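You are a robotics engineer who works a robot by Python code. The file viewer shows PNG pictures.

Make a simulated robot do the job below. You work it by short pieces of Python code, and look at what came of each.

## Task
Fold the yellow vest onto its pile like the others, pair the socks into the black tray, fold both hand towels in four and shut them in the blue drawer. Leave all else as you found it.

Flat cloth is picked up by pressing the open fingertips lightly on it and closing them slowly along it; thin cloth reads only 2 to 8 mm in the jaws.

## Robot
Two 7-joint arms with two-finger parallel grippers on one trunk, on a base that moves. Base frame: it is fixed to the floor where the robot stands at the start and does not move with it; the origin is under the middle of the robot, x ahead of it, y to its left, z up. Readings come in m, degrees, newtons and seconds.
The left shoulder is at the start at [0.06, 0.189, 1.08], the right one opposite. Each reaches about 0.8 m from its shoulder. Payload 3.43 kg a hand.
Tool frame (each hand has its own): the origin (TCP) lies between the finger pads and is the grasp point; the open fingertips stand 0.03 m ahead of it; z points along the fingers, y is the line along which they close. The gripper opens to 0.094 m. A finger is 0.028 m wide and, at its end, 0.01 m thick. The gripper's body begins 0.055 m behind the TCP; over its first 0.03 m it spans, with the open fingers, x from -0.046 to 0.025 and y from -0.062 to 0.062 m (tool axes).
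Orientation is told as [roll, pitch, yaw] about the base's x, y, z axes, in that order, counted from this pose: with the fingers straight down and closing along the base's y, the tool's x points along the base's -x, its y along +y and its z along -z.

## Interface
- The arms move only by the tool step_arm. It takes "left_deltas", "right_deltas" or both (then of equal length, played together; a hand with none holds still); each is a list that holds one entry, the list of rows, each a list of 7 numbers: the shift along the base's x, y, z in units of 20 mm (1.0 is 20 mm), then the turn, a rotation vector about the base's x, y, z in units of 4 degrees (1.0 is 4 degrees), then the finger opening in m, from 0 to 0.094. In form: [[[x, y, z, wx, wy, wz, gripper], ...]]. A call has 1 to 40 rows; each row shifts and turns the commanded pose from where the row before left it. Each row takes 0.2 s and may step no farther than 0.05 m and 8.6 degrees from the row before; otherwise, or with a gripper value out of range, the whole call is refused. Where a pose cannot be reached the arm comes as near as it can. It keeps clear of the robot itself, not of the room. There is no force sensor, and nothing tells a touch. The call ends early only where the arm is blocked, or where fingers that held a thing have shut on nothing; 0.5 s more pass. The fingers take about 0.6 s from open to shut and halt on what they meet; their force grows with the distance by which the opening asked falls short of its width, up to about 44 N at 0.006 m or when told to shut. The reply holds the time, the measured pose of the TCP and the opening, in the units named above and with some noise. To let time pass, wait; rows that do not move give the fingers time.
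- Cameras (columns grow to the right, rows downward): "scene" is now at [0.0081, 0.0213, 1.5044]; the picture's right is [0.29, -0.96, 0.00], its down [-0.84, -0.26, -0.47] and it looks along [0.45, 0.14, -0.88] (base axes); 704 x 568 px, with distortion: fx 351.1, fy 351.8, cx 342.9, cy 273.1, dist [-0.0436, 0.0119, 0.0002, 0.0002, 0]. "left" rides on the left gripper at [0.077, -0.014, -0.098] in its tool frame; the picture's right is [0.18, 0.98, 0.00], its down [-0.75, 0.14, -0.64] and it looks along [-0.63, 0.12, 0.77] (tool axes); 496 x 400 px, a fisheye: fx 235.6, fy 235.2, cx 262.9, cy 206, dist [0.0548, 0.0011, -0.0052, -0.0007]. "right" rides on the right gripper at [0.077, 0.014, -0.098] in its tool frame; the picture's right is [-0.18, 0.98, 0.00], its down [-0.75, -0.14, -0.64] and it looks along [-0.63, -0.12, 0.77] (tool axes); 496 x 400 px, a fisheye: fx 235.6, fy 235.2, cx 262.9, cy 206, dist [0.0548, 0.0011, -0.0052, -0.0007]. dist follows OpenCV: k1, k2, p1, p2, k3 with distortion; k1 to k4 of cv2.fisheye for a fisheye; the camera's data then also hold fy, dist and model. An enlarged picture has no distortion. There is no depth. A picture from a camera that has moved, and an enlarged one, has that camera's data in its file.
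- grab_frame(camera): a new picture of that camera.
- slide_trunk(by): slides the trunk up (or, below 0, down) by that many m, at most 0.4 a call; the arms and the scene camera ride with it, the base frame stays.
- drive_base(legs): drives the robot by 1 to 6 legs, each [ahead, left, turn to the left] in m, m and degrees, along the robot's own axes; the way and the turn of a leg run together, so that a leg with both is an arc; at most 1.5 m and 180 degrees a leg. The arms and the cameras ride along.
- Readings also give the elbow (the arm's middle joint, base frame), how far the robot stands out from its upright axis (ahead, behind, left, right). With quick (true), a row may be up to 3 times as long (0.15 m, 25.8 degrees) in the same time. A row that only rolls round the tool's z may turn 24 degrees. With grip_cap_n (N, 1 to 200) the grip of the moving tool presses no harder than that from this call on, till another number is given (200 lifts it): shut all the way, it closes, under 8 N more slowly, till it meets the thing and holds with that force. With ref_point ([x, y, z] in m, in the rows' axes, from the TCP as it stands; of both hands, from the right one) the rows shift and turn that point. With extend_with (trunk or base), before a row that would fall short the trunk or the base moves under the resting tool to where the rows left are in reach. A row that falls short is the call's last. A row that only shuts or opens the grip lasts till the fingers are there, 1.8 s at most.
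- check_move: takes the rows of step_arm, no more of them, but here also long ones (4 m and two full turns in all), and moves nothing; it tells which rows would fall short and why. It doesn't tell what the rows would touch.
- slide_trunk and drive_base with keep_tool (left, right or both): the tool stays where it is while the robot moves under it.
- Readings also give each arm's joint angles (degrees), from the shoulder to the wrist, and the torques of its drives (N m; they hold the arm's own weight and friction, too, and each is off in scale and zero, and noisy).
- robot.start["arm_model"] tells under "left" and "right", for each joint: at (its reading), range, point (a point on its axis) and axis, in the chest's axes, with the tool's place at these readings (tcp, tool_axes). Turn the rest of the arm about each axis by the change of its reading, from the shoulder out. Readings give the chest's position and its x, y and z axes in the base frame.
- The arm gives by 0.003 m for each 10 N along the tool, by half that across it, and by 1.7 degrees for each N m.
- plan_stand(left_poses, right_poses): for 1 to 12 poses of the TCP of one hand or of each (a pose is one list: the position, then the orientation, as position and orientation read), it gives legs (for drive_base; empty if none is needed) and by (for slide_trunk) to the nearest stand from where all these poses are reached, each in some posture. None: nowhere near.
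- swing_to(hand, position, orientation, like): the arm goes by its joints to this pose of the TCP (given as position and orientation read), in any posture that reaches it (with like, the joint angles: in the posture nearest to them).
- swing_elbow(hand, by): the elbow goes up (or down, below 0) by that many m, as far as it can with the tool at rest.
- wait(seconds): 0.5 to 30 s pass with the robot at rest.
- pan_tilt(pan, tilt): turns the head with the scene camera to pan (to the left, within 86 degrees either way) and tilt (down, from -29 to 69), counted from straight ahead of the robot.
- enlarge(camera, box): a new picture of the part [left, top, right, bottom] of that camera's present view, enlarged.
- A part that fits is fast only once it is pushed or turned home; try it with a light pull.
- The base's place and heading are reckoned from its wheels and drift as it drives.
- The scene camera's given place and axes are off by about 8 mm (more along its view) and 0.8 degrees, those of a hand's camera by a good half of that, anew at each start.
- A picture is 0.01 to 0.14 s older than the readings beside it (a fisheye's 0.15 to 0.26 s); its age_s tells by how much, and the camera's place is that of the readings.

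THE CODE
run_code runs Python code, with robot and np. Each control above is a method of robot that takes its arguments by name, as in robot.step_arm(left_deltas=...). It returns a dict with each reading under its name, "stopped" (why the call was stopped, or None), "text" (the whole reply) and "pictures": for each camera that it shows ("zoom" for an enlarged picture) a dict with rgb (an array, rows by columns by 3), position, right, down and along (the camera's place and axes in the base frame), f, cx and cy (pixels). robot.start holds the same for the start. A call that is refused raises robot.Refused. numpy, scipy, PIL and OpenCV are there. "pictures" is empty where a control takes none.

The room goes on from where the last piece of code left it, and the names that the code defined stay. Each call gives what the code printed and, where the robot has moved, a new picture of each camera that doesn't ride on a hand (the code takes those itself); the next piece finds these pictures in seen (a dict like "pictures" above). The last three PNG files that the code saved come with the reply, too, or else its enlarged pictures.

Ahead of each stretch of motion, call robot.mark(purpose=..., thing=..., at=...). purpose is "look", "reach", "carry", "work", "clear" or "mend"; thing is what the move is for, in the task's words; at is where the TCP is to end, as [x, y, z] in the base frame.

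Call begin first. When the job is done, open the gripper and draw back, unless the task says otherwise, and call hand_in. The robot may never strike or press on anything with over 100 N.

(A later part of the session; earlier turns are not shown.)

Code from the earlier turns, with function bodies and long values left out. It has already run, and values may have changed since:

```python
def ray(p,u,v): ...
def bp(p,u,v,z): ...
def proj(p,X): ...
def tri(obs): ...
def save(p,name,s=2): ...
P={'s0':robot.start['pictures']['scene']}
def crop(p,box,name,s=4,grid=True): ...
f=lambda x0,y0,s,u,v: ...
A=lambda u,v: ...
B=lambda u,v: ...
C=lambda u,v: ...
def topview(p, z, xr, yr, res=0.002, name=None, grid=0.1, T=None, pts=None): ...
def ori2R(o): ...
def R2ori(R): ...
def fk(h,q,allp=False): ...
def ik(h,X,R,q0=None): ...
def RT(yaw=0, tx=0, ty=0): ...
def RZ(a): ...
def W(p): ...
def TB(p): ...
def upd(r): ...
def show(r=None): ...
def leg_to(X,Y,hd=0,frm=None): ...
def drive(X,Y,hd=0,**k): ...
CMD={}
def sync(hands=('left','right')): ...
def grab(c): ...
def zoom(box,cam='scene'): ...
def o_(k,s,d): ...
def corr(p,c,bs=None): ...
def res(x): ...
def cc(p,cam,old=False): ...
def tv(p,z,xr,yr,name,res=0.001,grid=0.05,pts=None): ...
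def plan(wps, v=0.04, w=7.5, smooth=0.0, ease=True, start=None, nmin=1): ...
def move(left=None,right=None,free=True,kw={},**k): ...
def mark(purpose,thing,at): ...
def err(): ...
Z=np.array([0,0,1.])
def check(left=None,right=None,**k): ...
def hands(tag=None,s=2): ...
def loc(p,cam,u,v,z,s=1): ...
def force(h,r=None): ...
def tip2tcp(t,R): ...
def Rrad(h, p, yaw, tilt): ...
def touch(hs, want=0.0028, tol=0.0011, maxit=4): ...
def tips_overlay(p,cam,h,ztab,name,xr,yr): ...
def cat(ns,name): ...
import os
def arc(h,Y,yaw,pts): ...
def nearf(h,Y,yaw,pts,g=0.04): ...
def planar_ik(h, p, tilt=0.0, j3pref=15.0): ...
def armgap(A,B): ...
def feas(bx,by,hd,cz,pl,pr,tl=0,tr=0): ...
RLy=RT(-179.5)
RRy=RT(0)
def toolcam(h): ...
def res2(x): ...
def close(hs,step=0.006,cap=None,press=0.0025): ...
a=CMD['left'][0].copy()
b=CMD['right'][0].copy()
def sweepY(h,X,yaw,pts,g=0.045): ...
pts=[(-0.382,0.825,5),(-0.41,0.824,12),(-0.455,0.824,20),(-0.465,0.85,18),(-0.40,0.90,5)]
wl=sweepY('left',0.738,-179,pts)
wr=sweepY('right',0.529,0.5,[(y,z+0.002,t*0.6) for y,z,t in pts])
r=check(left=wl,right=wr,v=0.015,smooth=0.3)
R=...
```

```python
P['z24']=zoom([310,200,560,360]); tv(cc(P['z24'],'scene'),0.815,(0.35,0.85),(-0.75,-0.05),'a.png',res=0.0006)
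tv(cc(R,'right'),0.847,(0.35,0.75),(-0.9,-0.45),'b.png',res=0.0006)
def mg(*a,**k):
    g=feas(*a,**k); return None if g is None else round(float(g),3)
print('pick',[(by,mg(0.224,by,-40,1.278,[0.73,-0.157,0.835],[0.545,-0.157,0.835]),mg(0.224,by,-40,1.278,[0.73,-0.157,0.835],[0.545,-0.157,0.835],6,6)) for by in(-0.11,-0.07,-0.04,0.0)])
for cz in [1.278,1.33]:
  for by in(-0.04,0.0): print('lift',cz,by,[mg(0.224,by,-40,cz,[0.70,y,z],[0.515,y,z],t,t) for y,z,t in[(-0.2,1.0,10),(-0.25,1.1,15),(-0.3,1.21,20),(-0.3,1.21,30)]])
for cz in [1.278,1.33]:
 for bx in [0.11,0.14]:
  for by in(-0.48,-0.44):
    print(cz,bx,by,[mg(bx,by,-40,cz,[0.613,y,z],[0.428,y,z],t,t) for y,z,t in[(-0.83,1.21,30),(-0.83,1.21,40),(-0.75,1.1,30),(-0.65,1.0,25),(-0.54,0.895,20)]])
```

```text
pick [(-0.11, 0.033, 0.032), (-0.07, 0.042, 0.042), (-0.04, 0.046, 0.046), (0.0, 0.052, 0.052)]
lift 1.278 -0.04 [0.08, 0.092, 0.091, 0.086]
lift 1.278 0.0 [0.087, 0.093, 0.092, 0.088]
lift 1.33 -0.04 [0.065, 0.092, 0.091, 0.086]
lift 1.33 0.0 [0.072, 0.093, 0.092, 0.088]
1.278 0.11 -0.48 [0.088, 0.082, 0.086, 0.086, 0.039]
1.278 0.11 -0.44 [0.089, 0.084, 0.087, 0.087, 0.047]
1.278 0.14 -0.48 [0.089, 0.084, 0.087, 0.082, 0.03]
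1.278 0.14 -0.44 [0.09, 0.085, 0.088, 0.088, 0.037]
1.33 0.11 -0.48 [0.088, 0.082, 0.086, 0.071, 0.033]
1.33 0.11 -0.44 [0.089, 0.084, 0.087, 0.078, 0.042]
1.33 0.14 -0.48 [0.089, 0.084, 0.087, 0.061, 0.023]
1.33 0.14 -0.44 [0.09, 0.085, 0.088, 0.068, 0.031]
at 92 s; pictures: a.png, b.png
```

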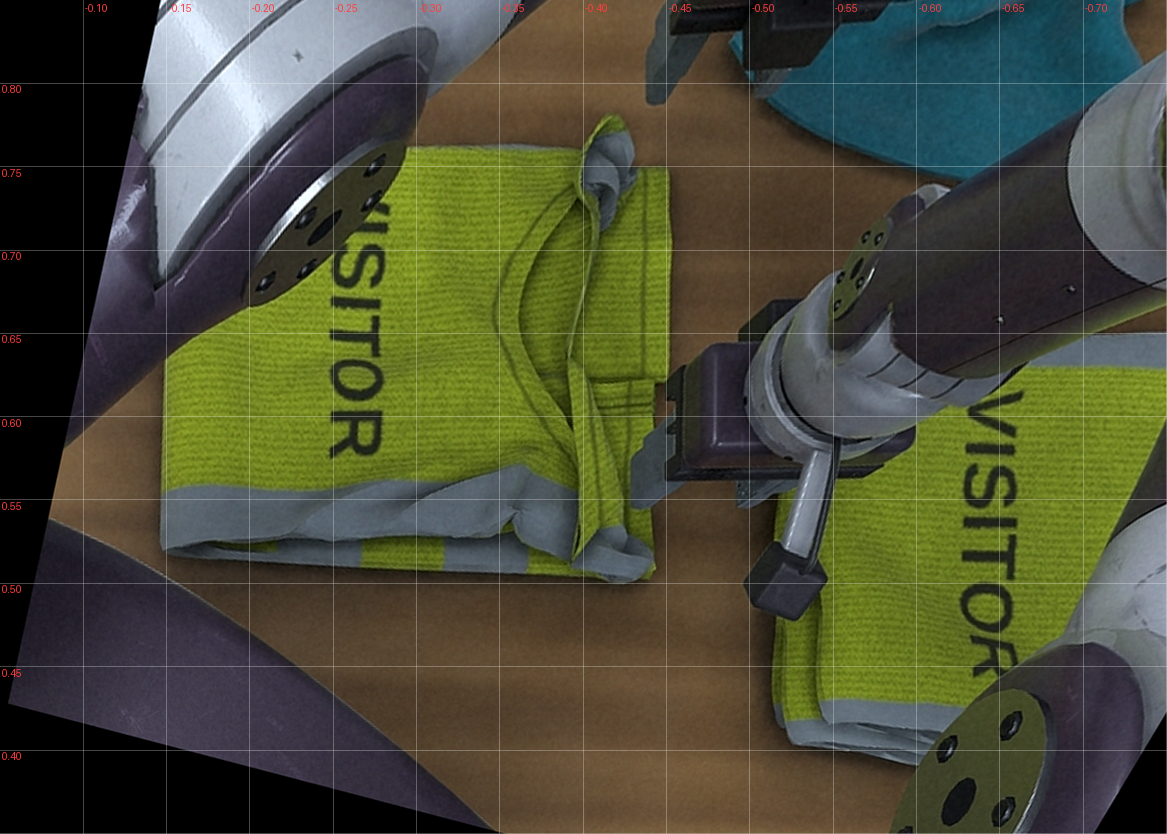

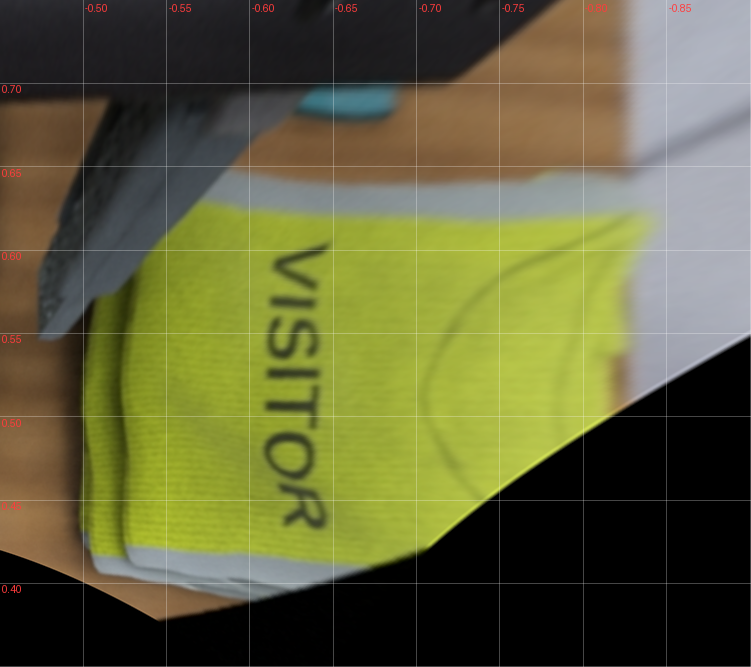

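```python
pl=np.array([0.728,-0.160,0]);pr=np.array([0.546,-0.160,0])
wl=[([0.73,-0.22,0.915],RLy,0.065),(pl+Z*0.885,None,None),(pl+Z*0.855,None,None)]
wr=[([0.54,-0.22,0.915],RRy,0.065),(pr+Z*0.885,None,None),(pr+Z*0.857,None,None)]
def radw(h,X,yaw,pts): return [(np.array([X if len(p)==3 else p[3],p[0],p[1]]),Rrad(h,[X if len(p)==3 else p[3],p[0]],yaw,p[2]),None) for p in pts]
fl=[(pl+Z*0.835,None,0)]+radw('left',0.728,-179.5,[(-0.17,0.87,0),(-0.24,1.0,10),(-0.30,1.12,22),(-0.36,1.22,30)])
fr=[(pr+Z*0.837,None,0)]+radw('right',0.546,0,[(-0.17,0.87,0),(-0.24,1.0,10),(-0.30,1.12,22),(-0.36,1.22,30)])
r=check(left=wl+fl,right=wr+fr)
if 'every row' in r['text']:
    mark('reach','yellow vest',pl+Z*0.835)
    move(left=wl,right=wr,smooth=0.6); show()
    L,R=hands('25')
    tips_overlay(L,'left','left',0.812,'a.png',0.1,0.12); tips_overlay(R,'right','right',0.812,'d.png',0.1,0.12)
    cat(['a.png','d.png'],'a.png'); os.remove('d.png')
```

```text
21 rows: every row is in reach
t 95.4 stopped None | base [ 0.2242 -0.1107] -39.7 chest z 1.278 out [0.5, 0.24, 0.37, 0.28]
  left [ 0.7283 -0.1599  0.8552] [  -0.1   -0.  -179.5] w 0.0657 q [14.3, 65.7, 17.8, 90.6, -1.7, 5.8, -152.4] tq [0.2, -14.44, -7.92, -1.18, -0.04, 0.12, 0.08]
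  right [ 0.5465 -0.16    0.8563] [-0.  -0.2  0. ] w 0.066 q [-58.4, 73.4, 6.9, 85.7, -0.4, 13.7, 19.2] tq [0.21, -22.33, -8.9, -1.82, 0.05, 0.1, 0.12]
at 95 s; pictures: scene, b.png, c.png, a.png
```

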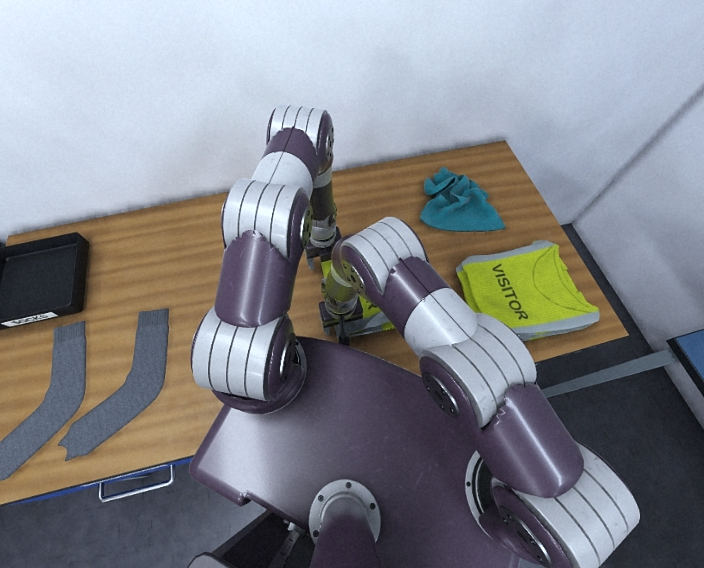

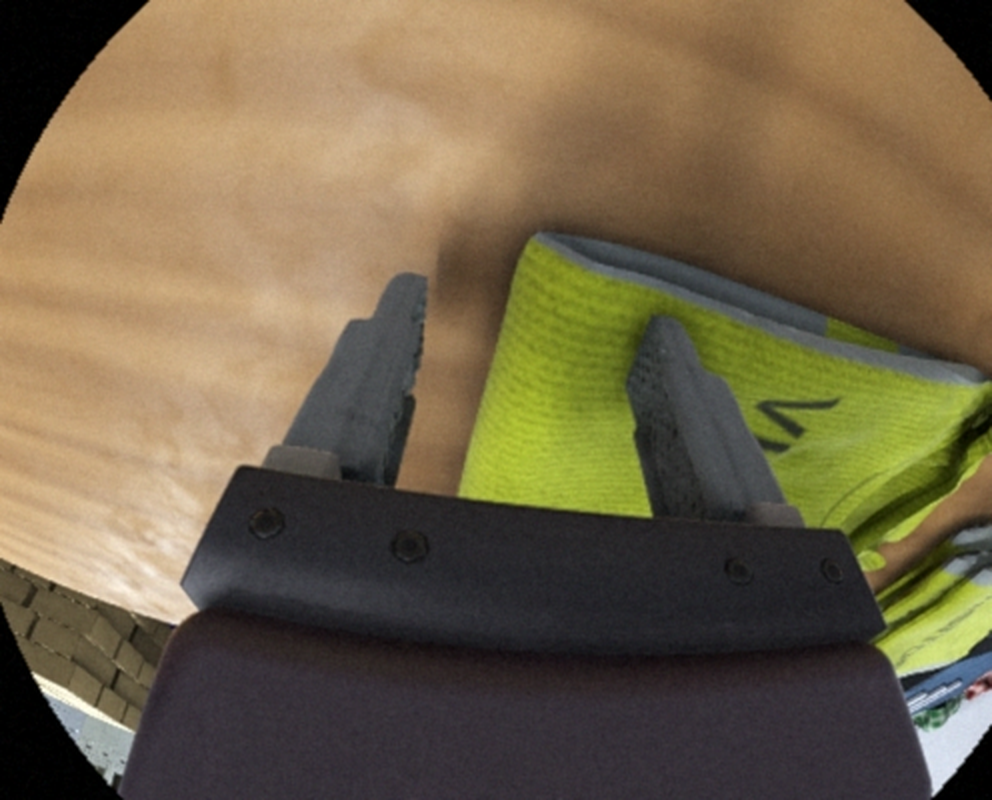

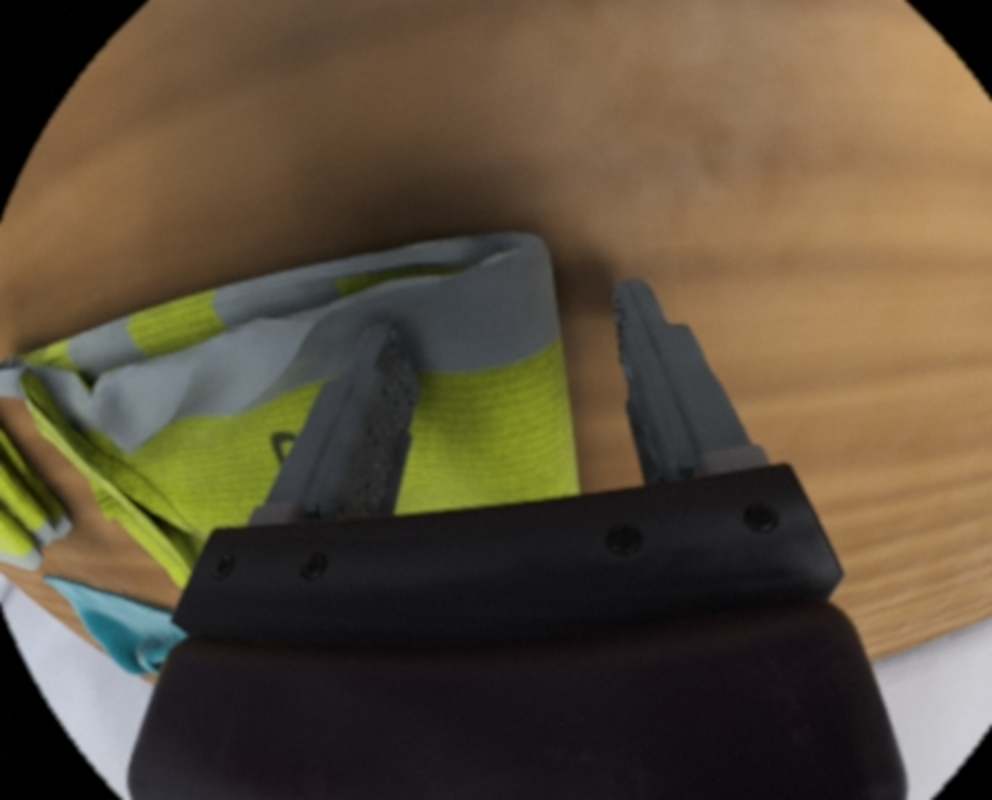

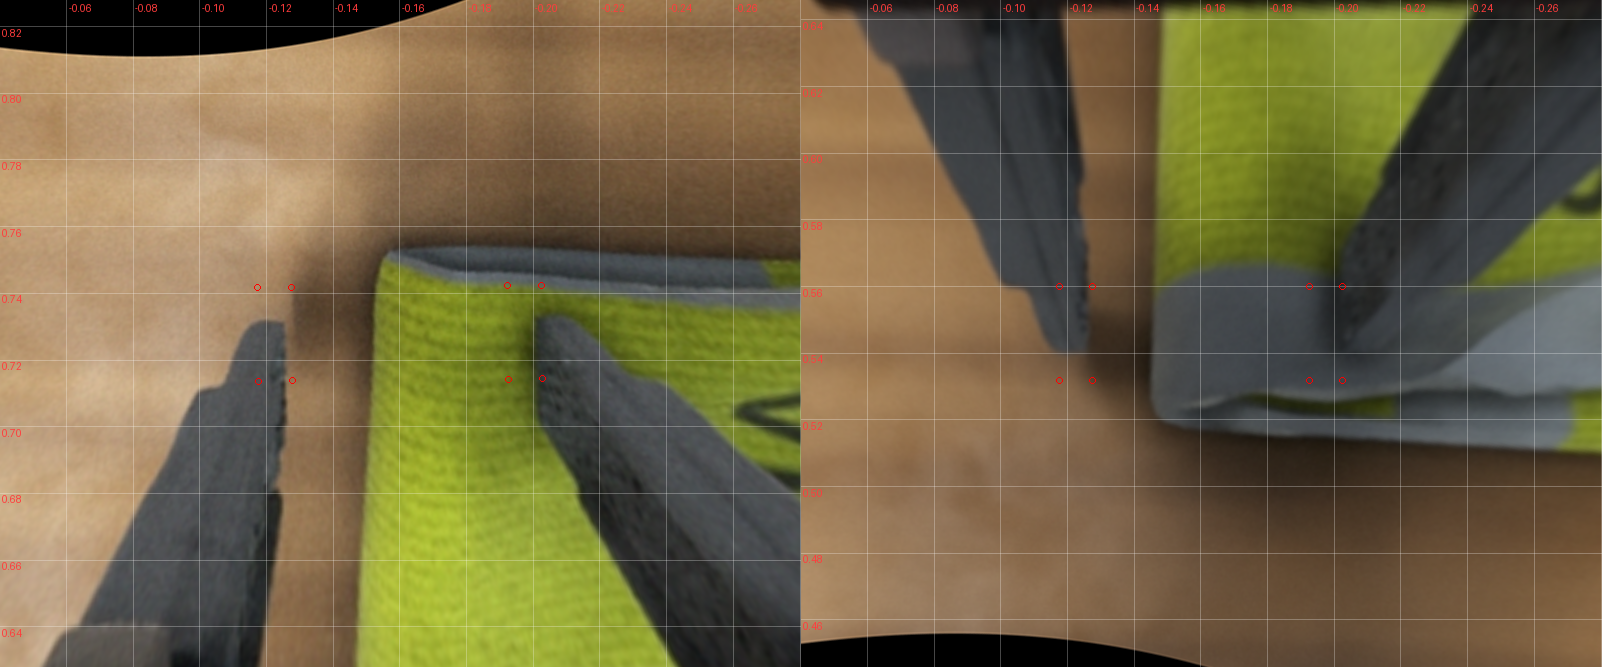

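```python
pl=np.array([0.728,-0.165,0]);pr=np.array([0.546,-0.159,0])
move(left=[(pl+Z*0.832,None,None)],right=[(pr+Z*0.834,None,None)],v=0.008)
touch(['left','right'],want=0.0024)
mark('carry','yellow vest',pl+Z*0.835)
close(['left','right'],step=0.008)
L,R=hands('26')
```

```text
give mm {'left': np.float64(2.8), 'right': np.float64(4.8)} z {'left': 0.8348, 'right': 0.8388}
stopped in row 4 (right hand): the held thing left the tool; the commanded pose is now the measured one {'left': 0.0345, 'right': 0.0348}
closed {'left': 0.0072, 'right': 0.0078} None {'left': array([ 0.5, -0.8,  1.5]), 'right': array([-0.1, -0.4,  1.6])}
at 100 s; pictures: scene, b.png, c.png
```

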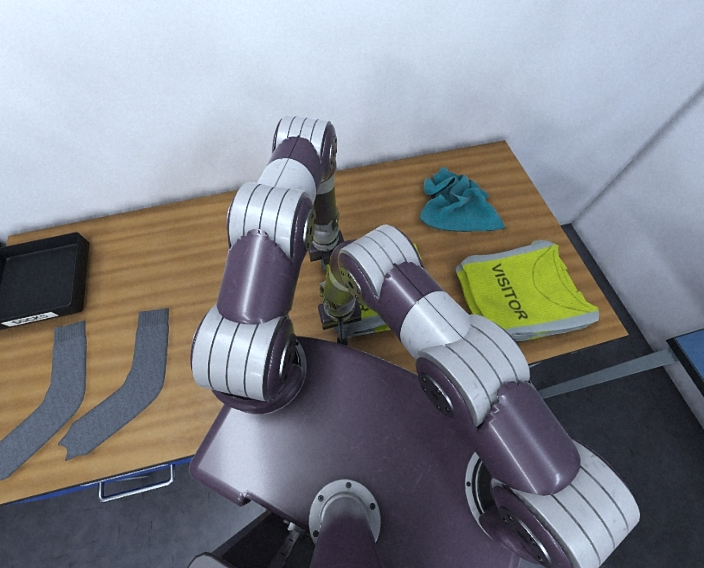

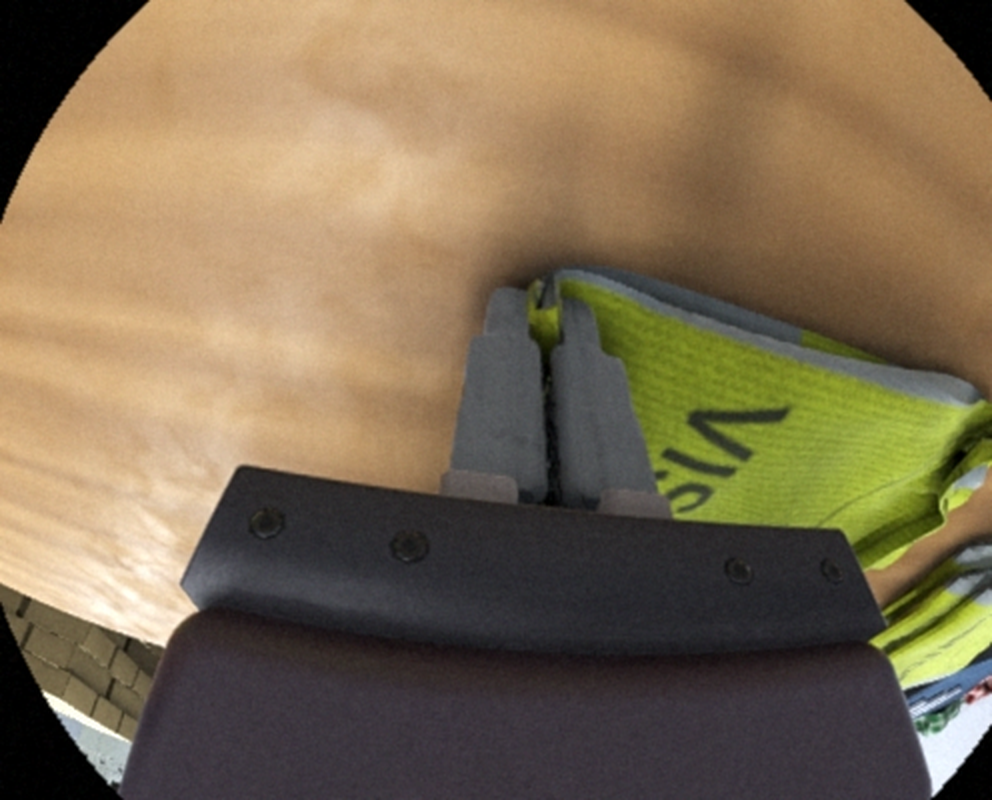

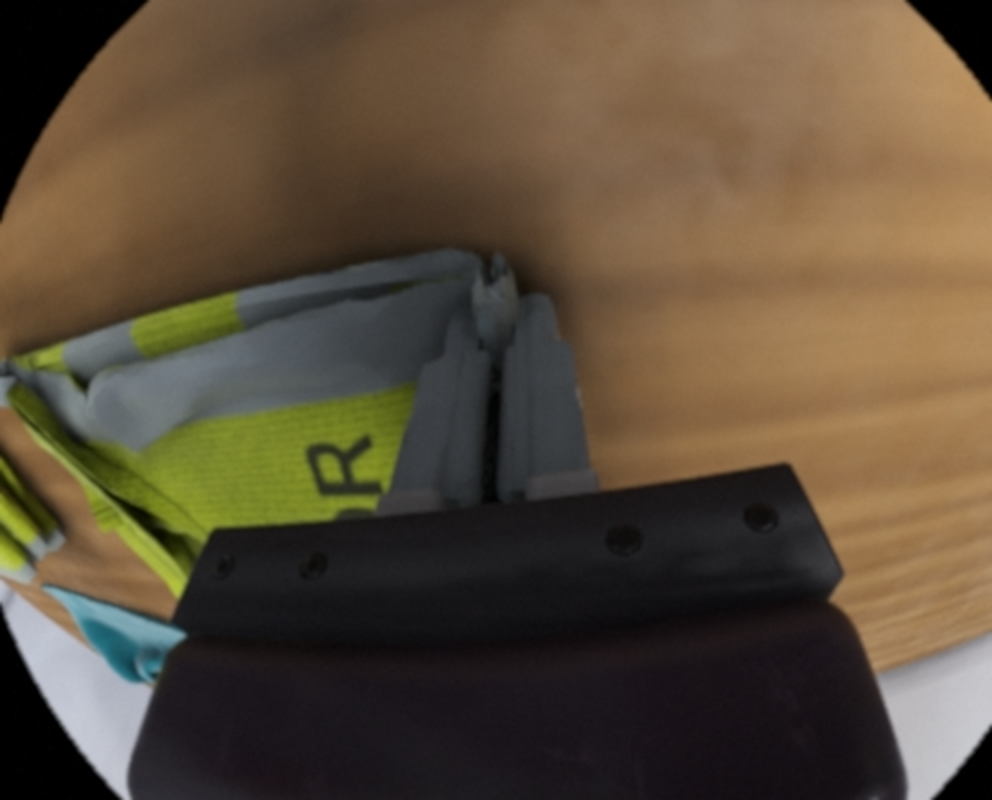

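```python
fl=radw('left',0.728,-179.5,[(-0.172,0.87,0),(-0.25,1.0,10),(-0.33,1.11,22),(-0.39,1.215,30)])
fr=radw('right',0.546,0,[(-0.167,0.872,0),(-0.248,1.002,10),(-0.33,1.112,22),(-0.39,1.217,30)])
# keep the fingertips, not the TCPs, in line
def tipw(h,X,yaw,pts):
    out=[]
    for y,z,t in pts:
        R_=Rrad(h,[X,y],yaw,t); out.append((tip2tcp([X,y,z],R_),R_,None))
    return out
fl=tipw('left',0.728,-179.5,[(-0.172,0.84,0),(-0.25,0.97,10),(-0.34,1.085,22),(-0.41,1.185,30)])
fr=tipw('right',0.546,0,[(-0.167,0.842,0),(-0.248,0.972,10),(-0.34,1.087,22),(-0.41,1.187,30)])
r=check(left=fl,right=fr,v=0.03,smooth=0.7)
if 'every row' in r['text']:
    mark('carry','yellow vest',fl[-1][0])
    move(left=fl,right=fr,v=0.03,smooth=0.7); show()
    L,R=hands('27')
```

```text
17 rows: every row is in reach
t 105.7 stopped None | base [ 0.2242 -0.1107] -39.7 chest z 1.2816 out [0.6, 0.24, 0.27, 0.27]
  left [ 0.7177 -0.3985  1.2085] [  24.    17.8 -175.8] w 0.0072 q [-10.9, 27.9, 2.2, 101.5, 1.0, 18.8, -129.9] tq [1.16, -13.15, -9.88, -5.37, 0.02, -0.9, 0.02]
  right [ 0.531 -0.407  1.21 ] [ -8.9 -28.7   2.5] w 0.0075 q [-22.7, 12.9, -1.0, 131.3, 6.0, 6.8, -22.9] tq [0.23, -12.1, -7.63, -3.69, -0.02, -0.81, 0.12]
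at 106 s; pictures: scene, b.png, c.png
```

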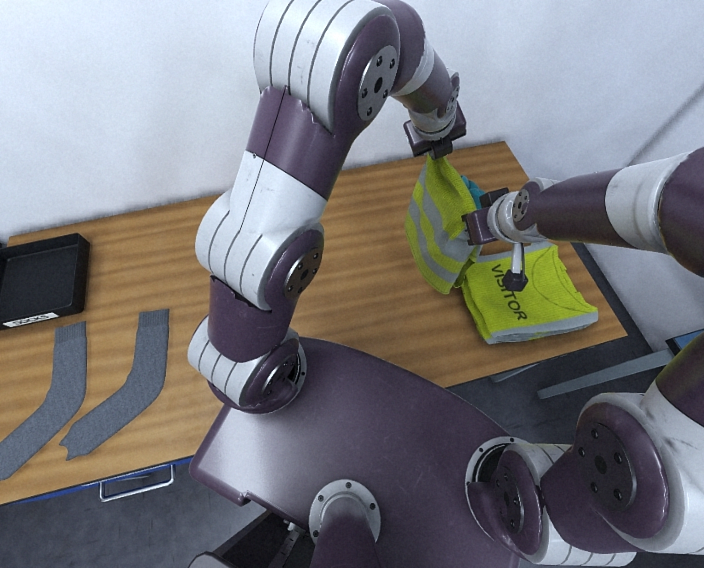

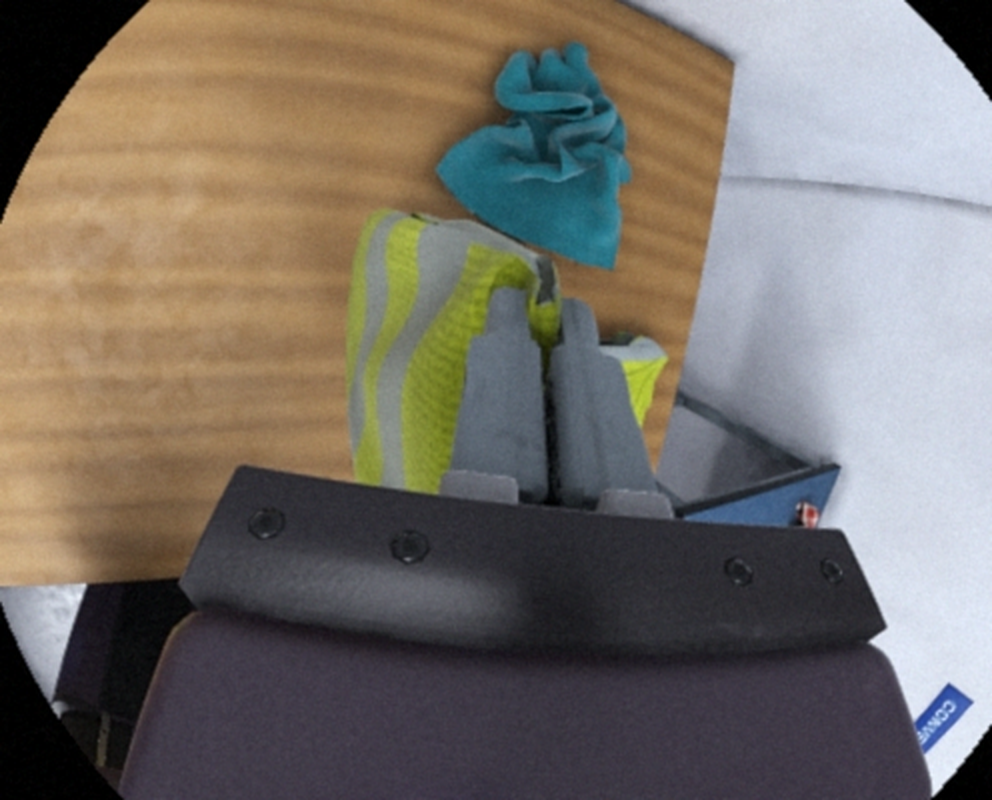

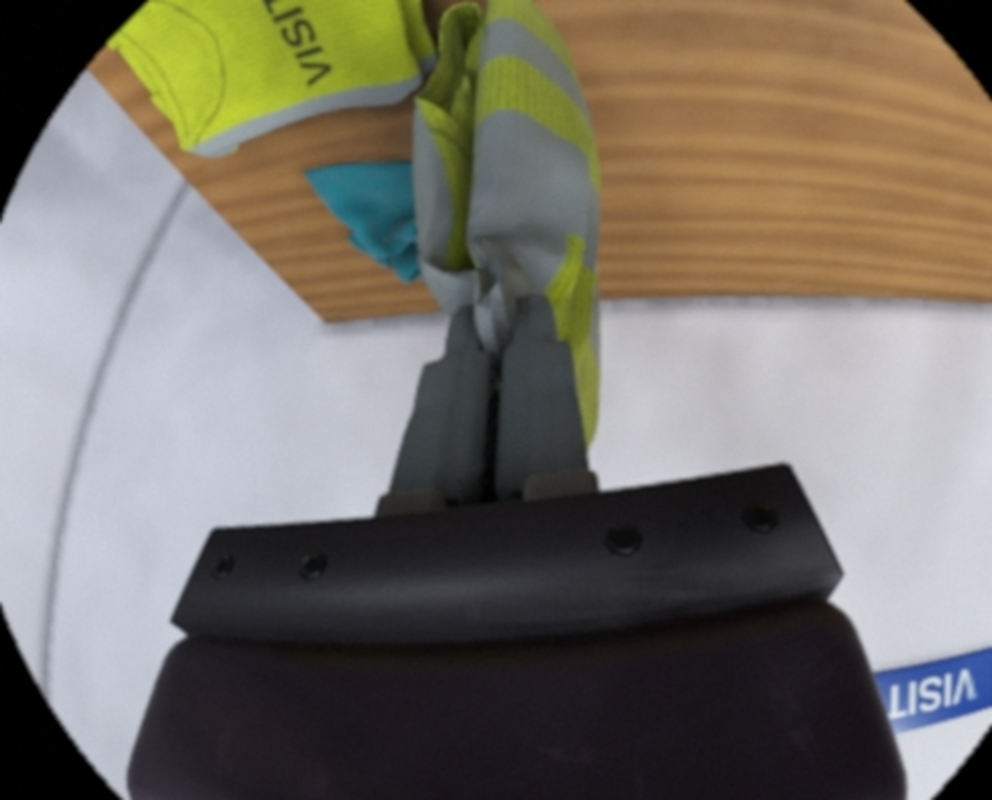

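```python
print(loc(seen['scene'],'scene',668,336,0.8))
save(zoom([395,130,520,310]),'a.png',1.5)
mark('carry','yellow vest',[0.61,-0.74,1.28])
r=upd(robot.slide_trunk(by=0.07)); sync()
r=drive(0.115,-0.45,-40); show()
L,R=hands('28')
```

```text
[ 0.2964 -1.0291  0.8   ]
t 112.7 stopped None | base [ 0.1201 -0.4485] -40.0 chest z 1.3488 out [0.6, 0.25, 0.26, 0.28]
  left [ 0.6077 -0.7412  1.278 ] [  24.    17.8 -175.9] w 0.0072 q [-10.9, 27.0, 3.5, 100.8, 1.0, 19.0, -129.8] tq [0.83, -13.13, -9.97, -5.3, -0.06, -0.83, 0.06]
  right [ 0.4217 -0.7497  1.2797] [ -8.9 -28.7   2.3] w 0.0075 q [-22.7, 13.3, -2.3, 131.9, 4.8, 7.2, -21.7] tq [0.09, -12.9, -7.67, -3.49, -0.02, -0.69, 0.16]
at 113 s; pictures: scene, a.png, b.png, c.png
```

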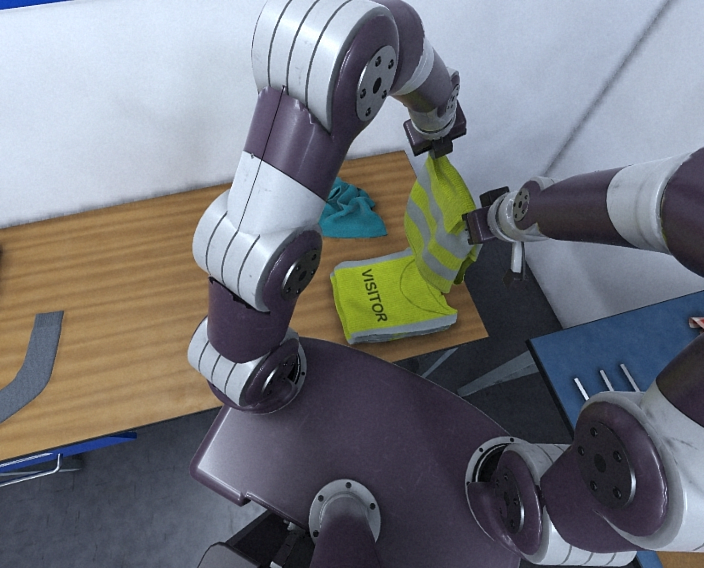

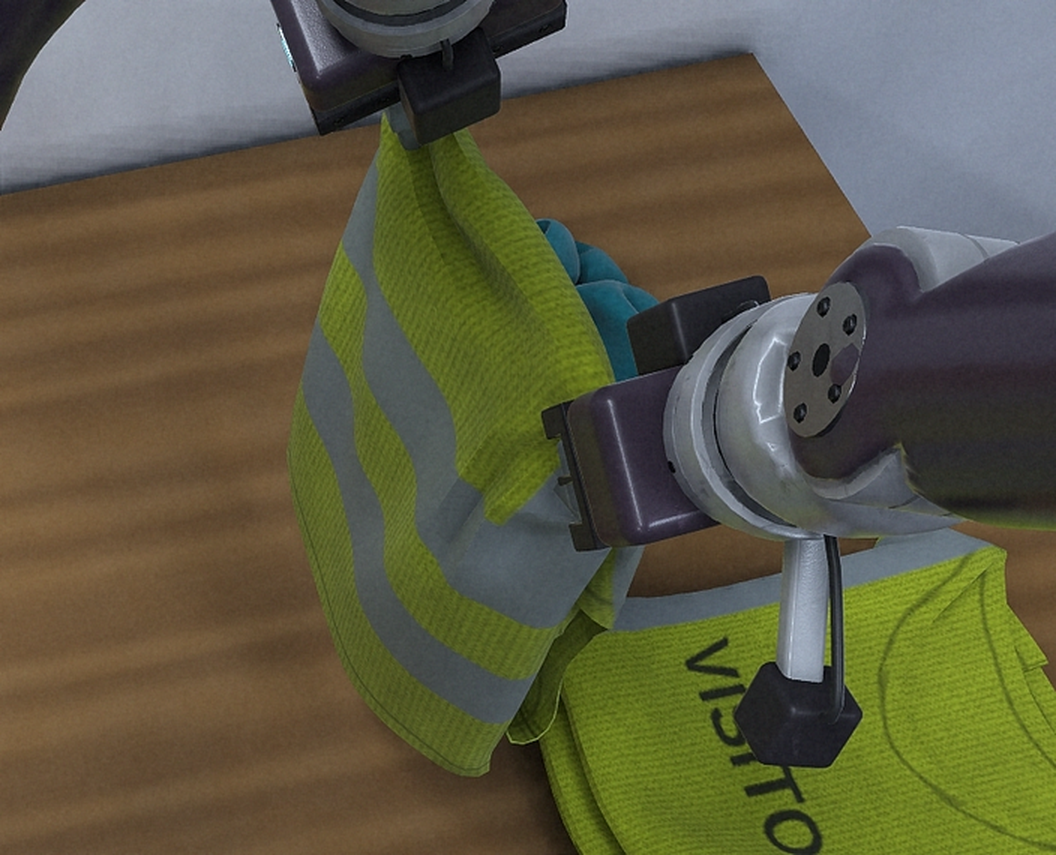

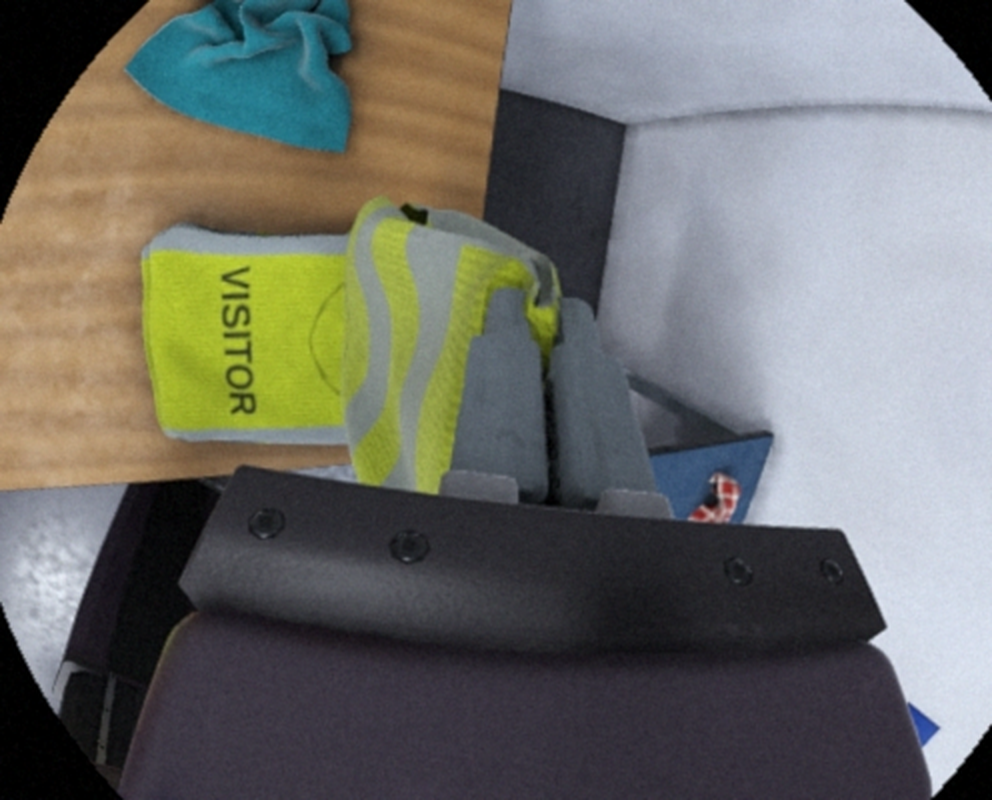

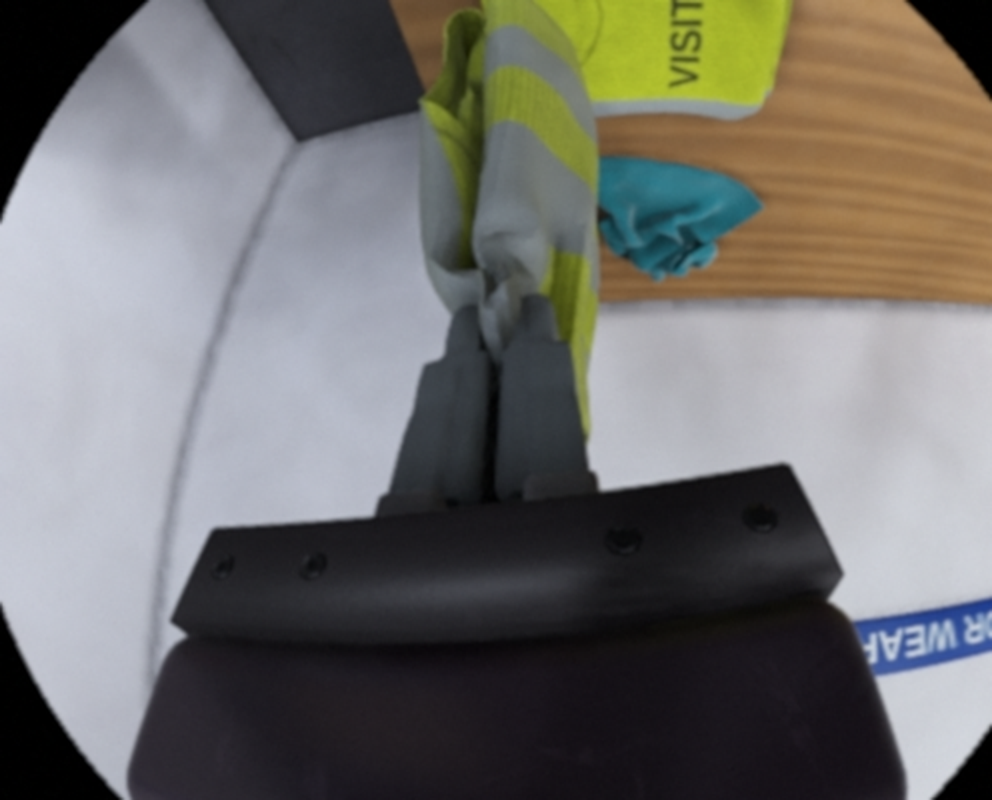

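```python
P['z28']=zoom([310,130,500,360]); save(P['z28'],'b.png',1.5)
tv(cc(P['z28'],'scene'),0.846,(0.3,0.75),(-0.95,-0.42),'a.png',res=0.0007)
tv(cc(L,'left'),0.846,(0.3,0.75),(-0.95,-0.42),'d.png',res=0.0007)
cat(['a.png','d.png'],'a.png'); os.remove('d.png')
X_,e=tri([(cc(seen['scene'],'scene'),405,213),(cc(L,'left'),372/2,212/2)]); print(TB(X_),e)
save(zoom([560,280,704,440]),'c.png',1.3)
```

```text
[ 0.6447 -0.735   1.0356] [np.float64(0.0022138638123064404), np.float64(0.002213863812306144)]
at 117 s; pictures: b.png, a.png, c.png
```

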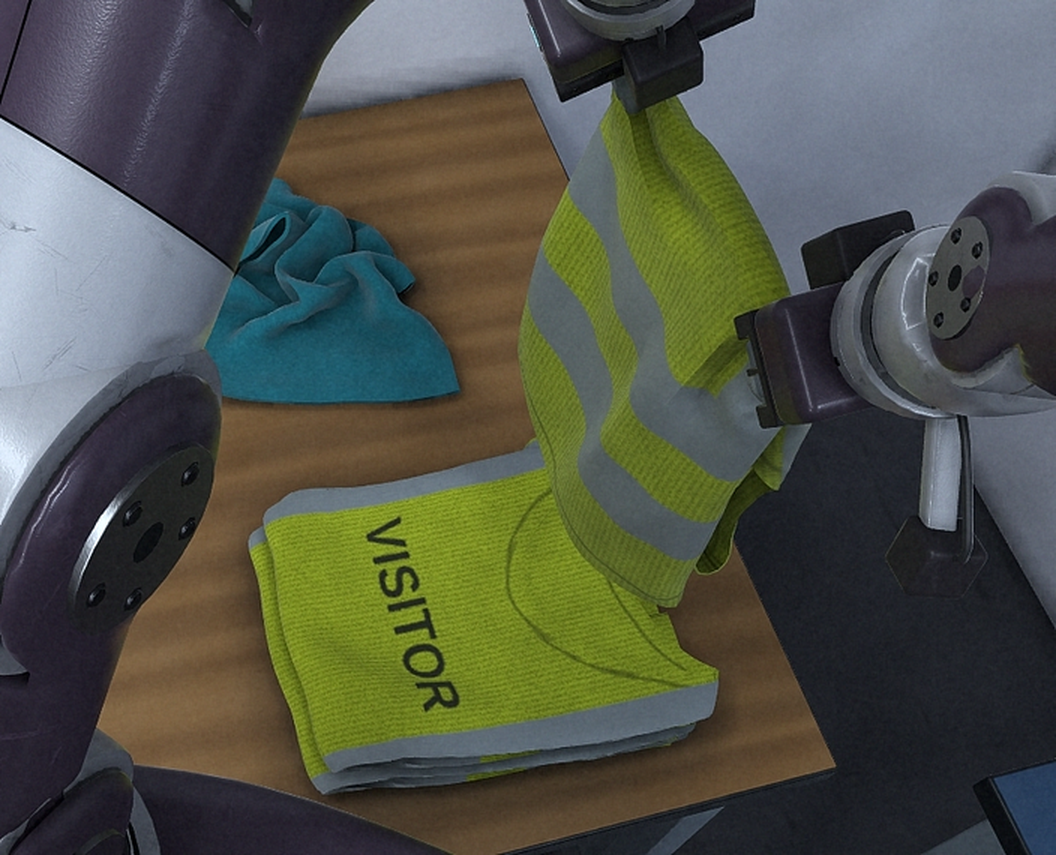

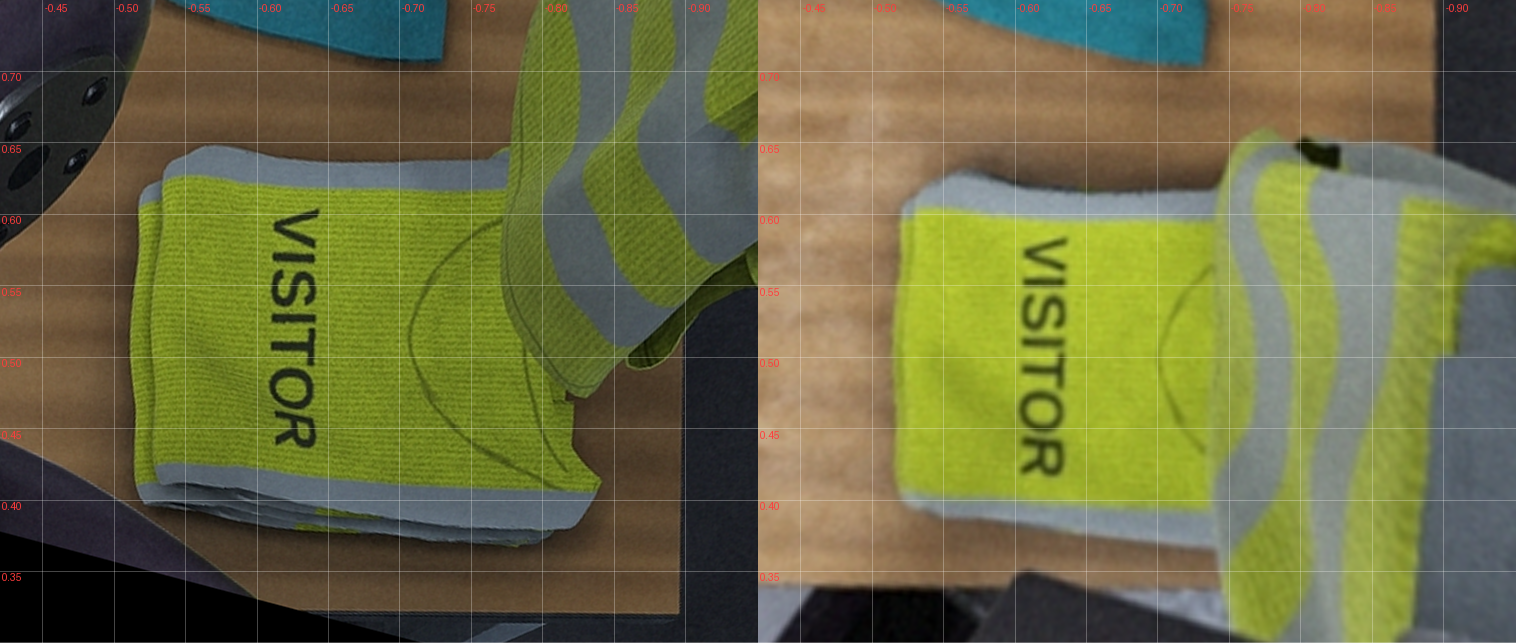

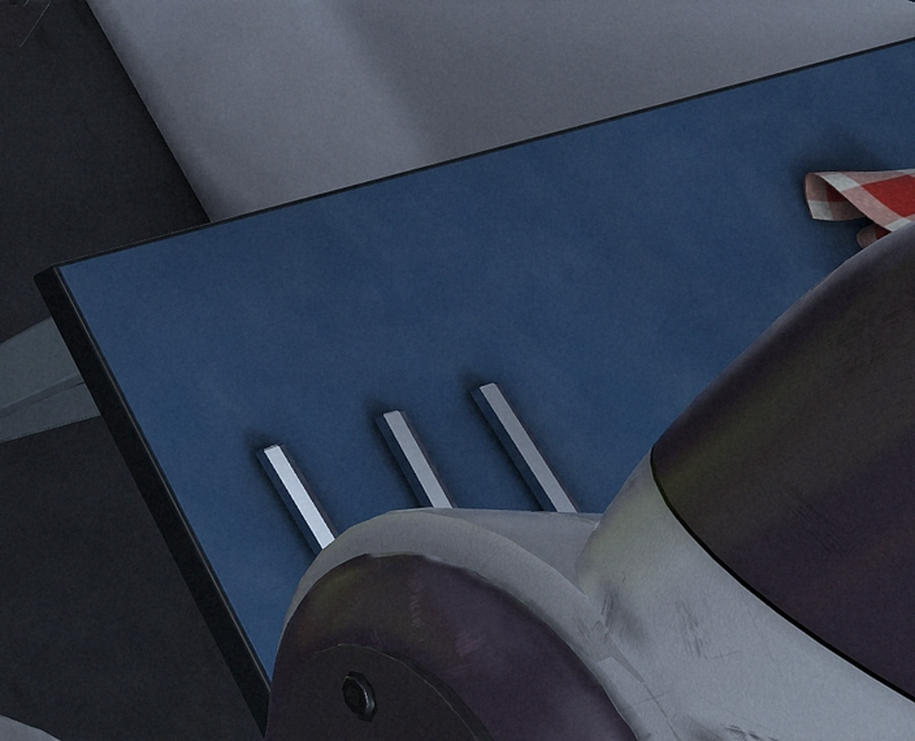

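```python
def tipp(h,yaw,pts):
    out=[]
    for x,y,z,t in pts:
        R_=Rrad(h,[x,y],yaw,t); out.append((tip2tcp([x,y,z],R_),R_,None))
    return out
A1=[(0.51,-0.80,1.21,20,10),(0.51,-0.822,1.165,17,0),(0.51,-0.815,1.135,16,0)]
A2=[(0.512,-0.775,1.10,15,0),(0.516,-0.68,1.01,12,0),(0.52,-0.58,0.915,6,0),(0.522,-0.542,0.876,2,0)]
def both(A,hw=0.0925):
    return tipp('left',-182,[(x+hw,y-0.003,z,tl) for x,y,z,tl,tr in A]),tipp('right',-2,[(x-hw,y+0.003,z+0.002,tr) for x,y,z,tl,tr in A])
l1,r1=both(A1);l2,r2=both(A2)
r=check(left=l1+l2,right=r1+r2,v=0.025,smooth=0.4)
if 'every row' in r['text']:
    mark('carry','yellow vest',l2[-1][0])
    move(left=l1,right=r1,v=0.02,smooth=0.4); show()
    L,R=hands('29'); save(zoom([310,130,500,360]),'a.png',1.5)
```

```text
23 rows: every row is in reach
t 120.3 stopped None | base [ 0.1201 -0.4485] -40.0 chest z 1.3487 out [0.64, 0.25, 0.27, 0.27]
  left [ 0.5985 -0.8091  1.1636] [ 13.4   9.3 179.4] w 0.0072 q [-16.2, 51.8, 2.1, 77.0, 0.3, 32.7, -126.0] tq [0.43, -16.36, -11.36, -5.28, -0.06, -0.25, 0.07]
  right [ 0.417  -0.8113  1.1667] [ 0.   0.  -1.7] w 0.0075 q [-14.7, 39.9, -1.6, 106.6, 0.0, 35.1, -23.4] tq [-0.67, -19.25, -8.85, -3.3, 0.07, 0.24, 0.19]
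at 121 s; pictures: scene, b.png, c.png, a.png
```

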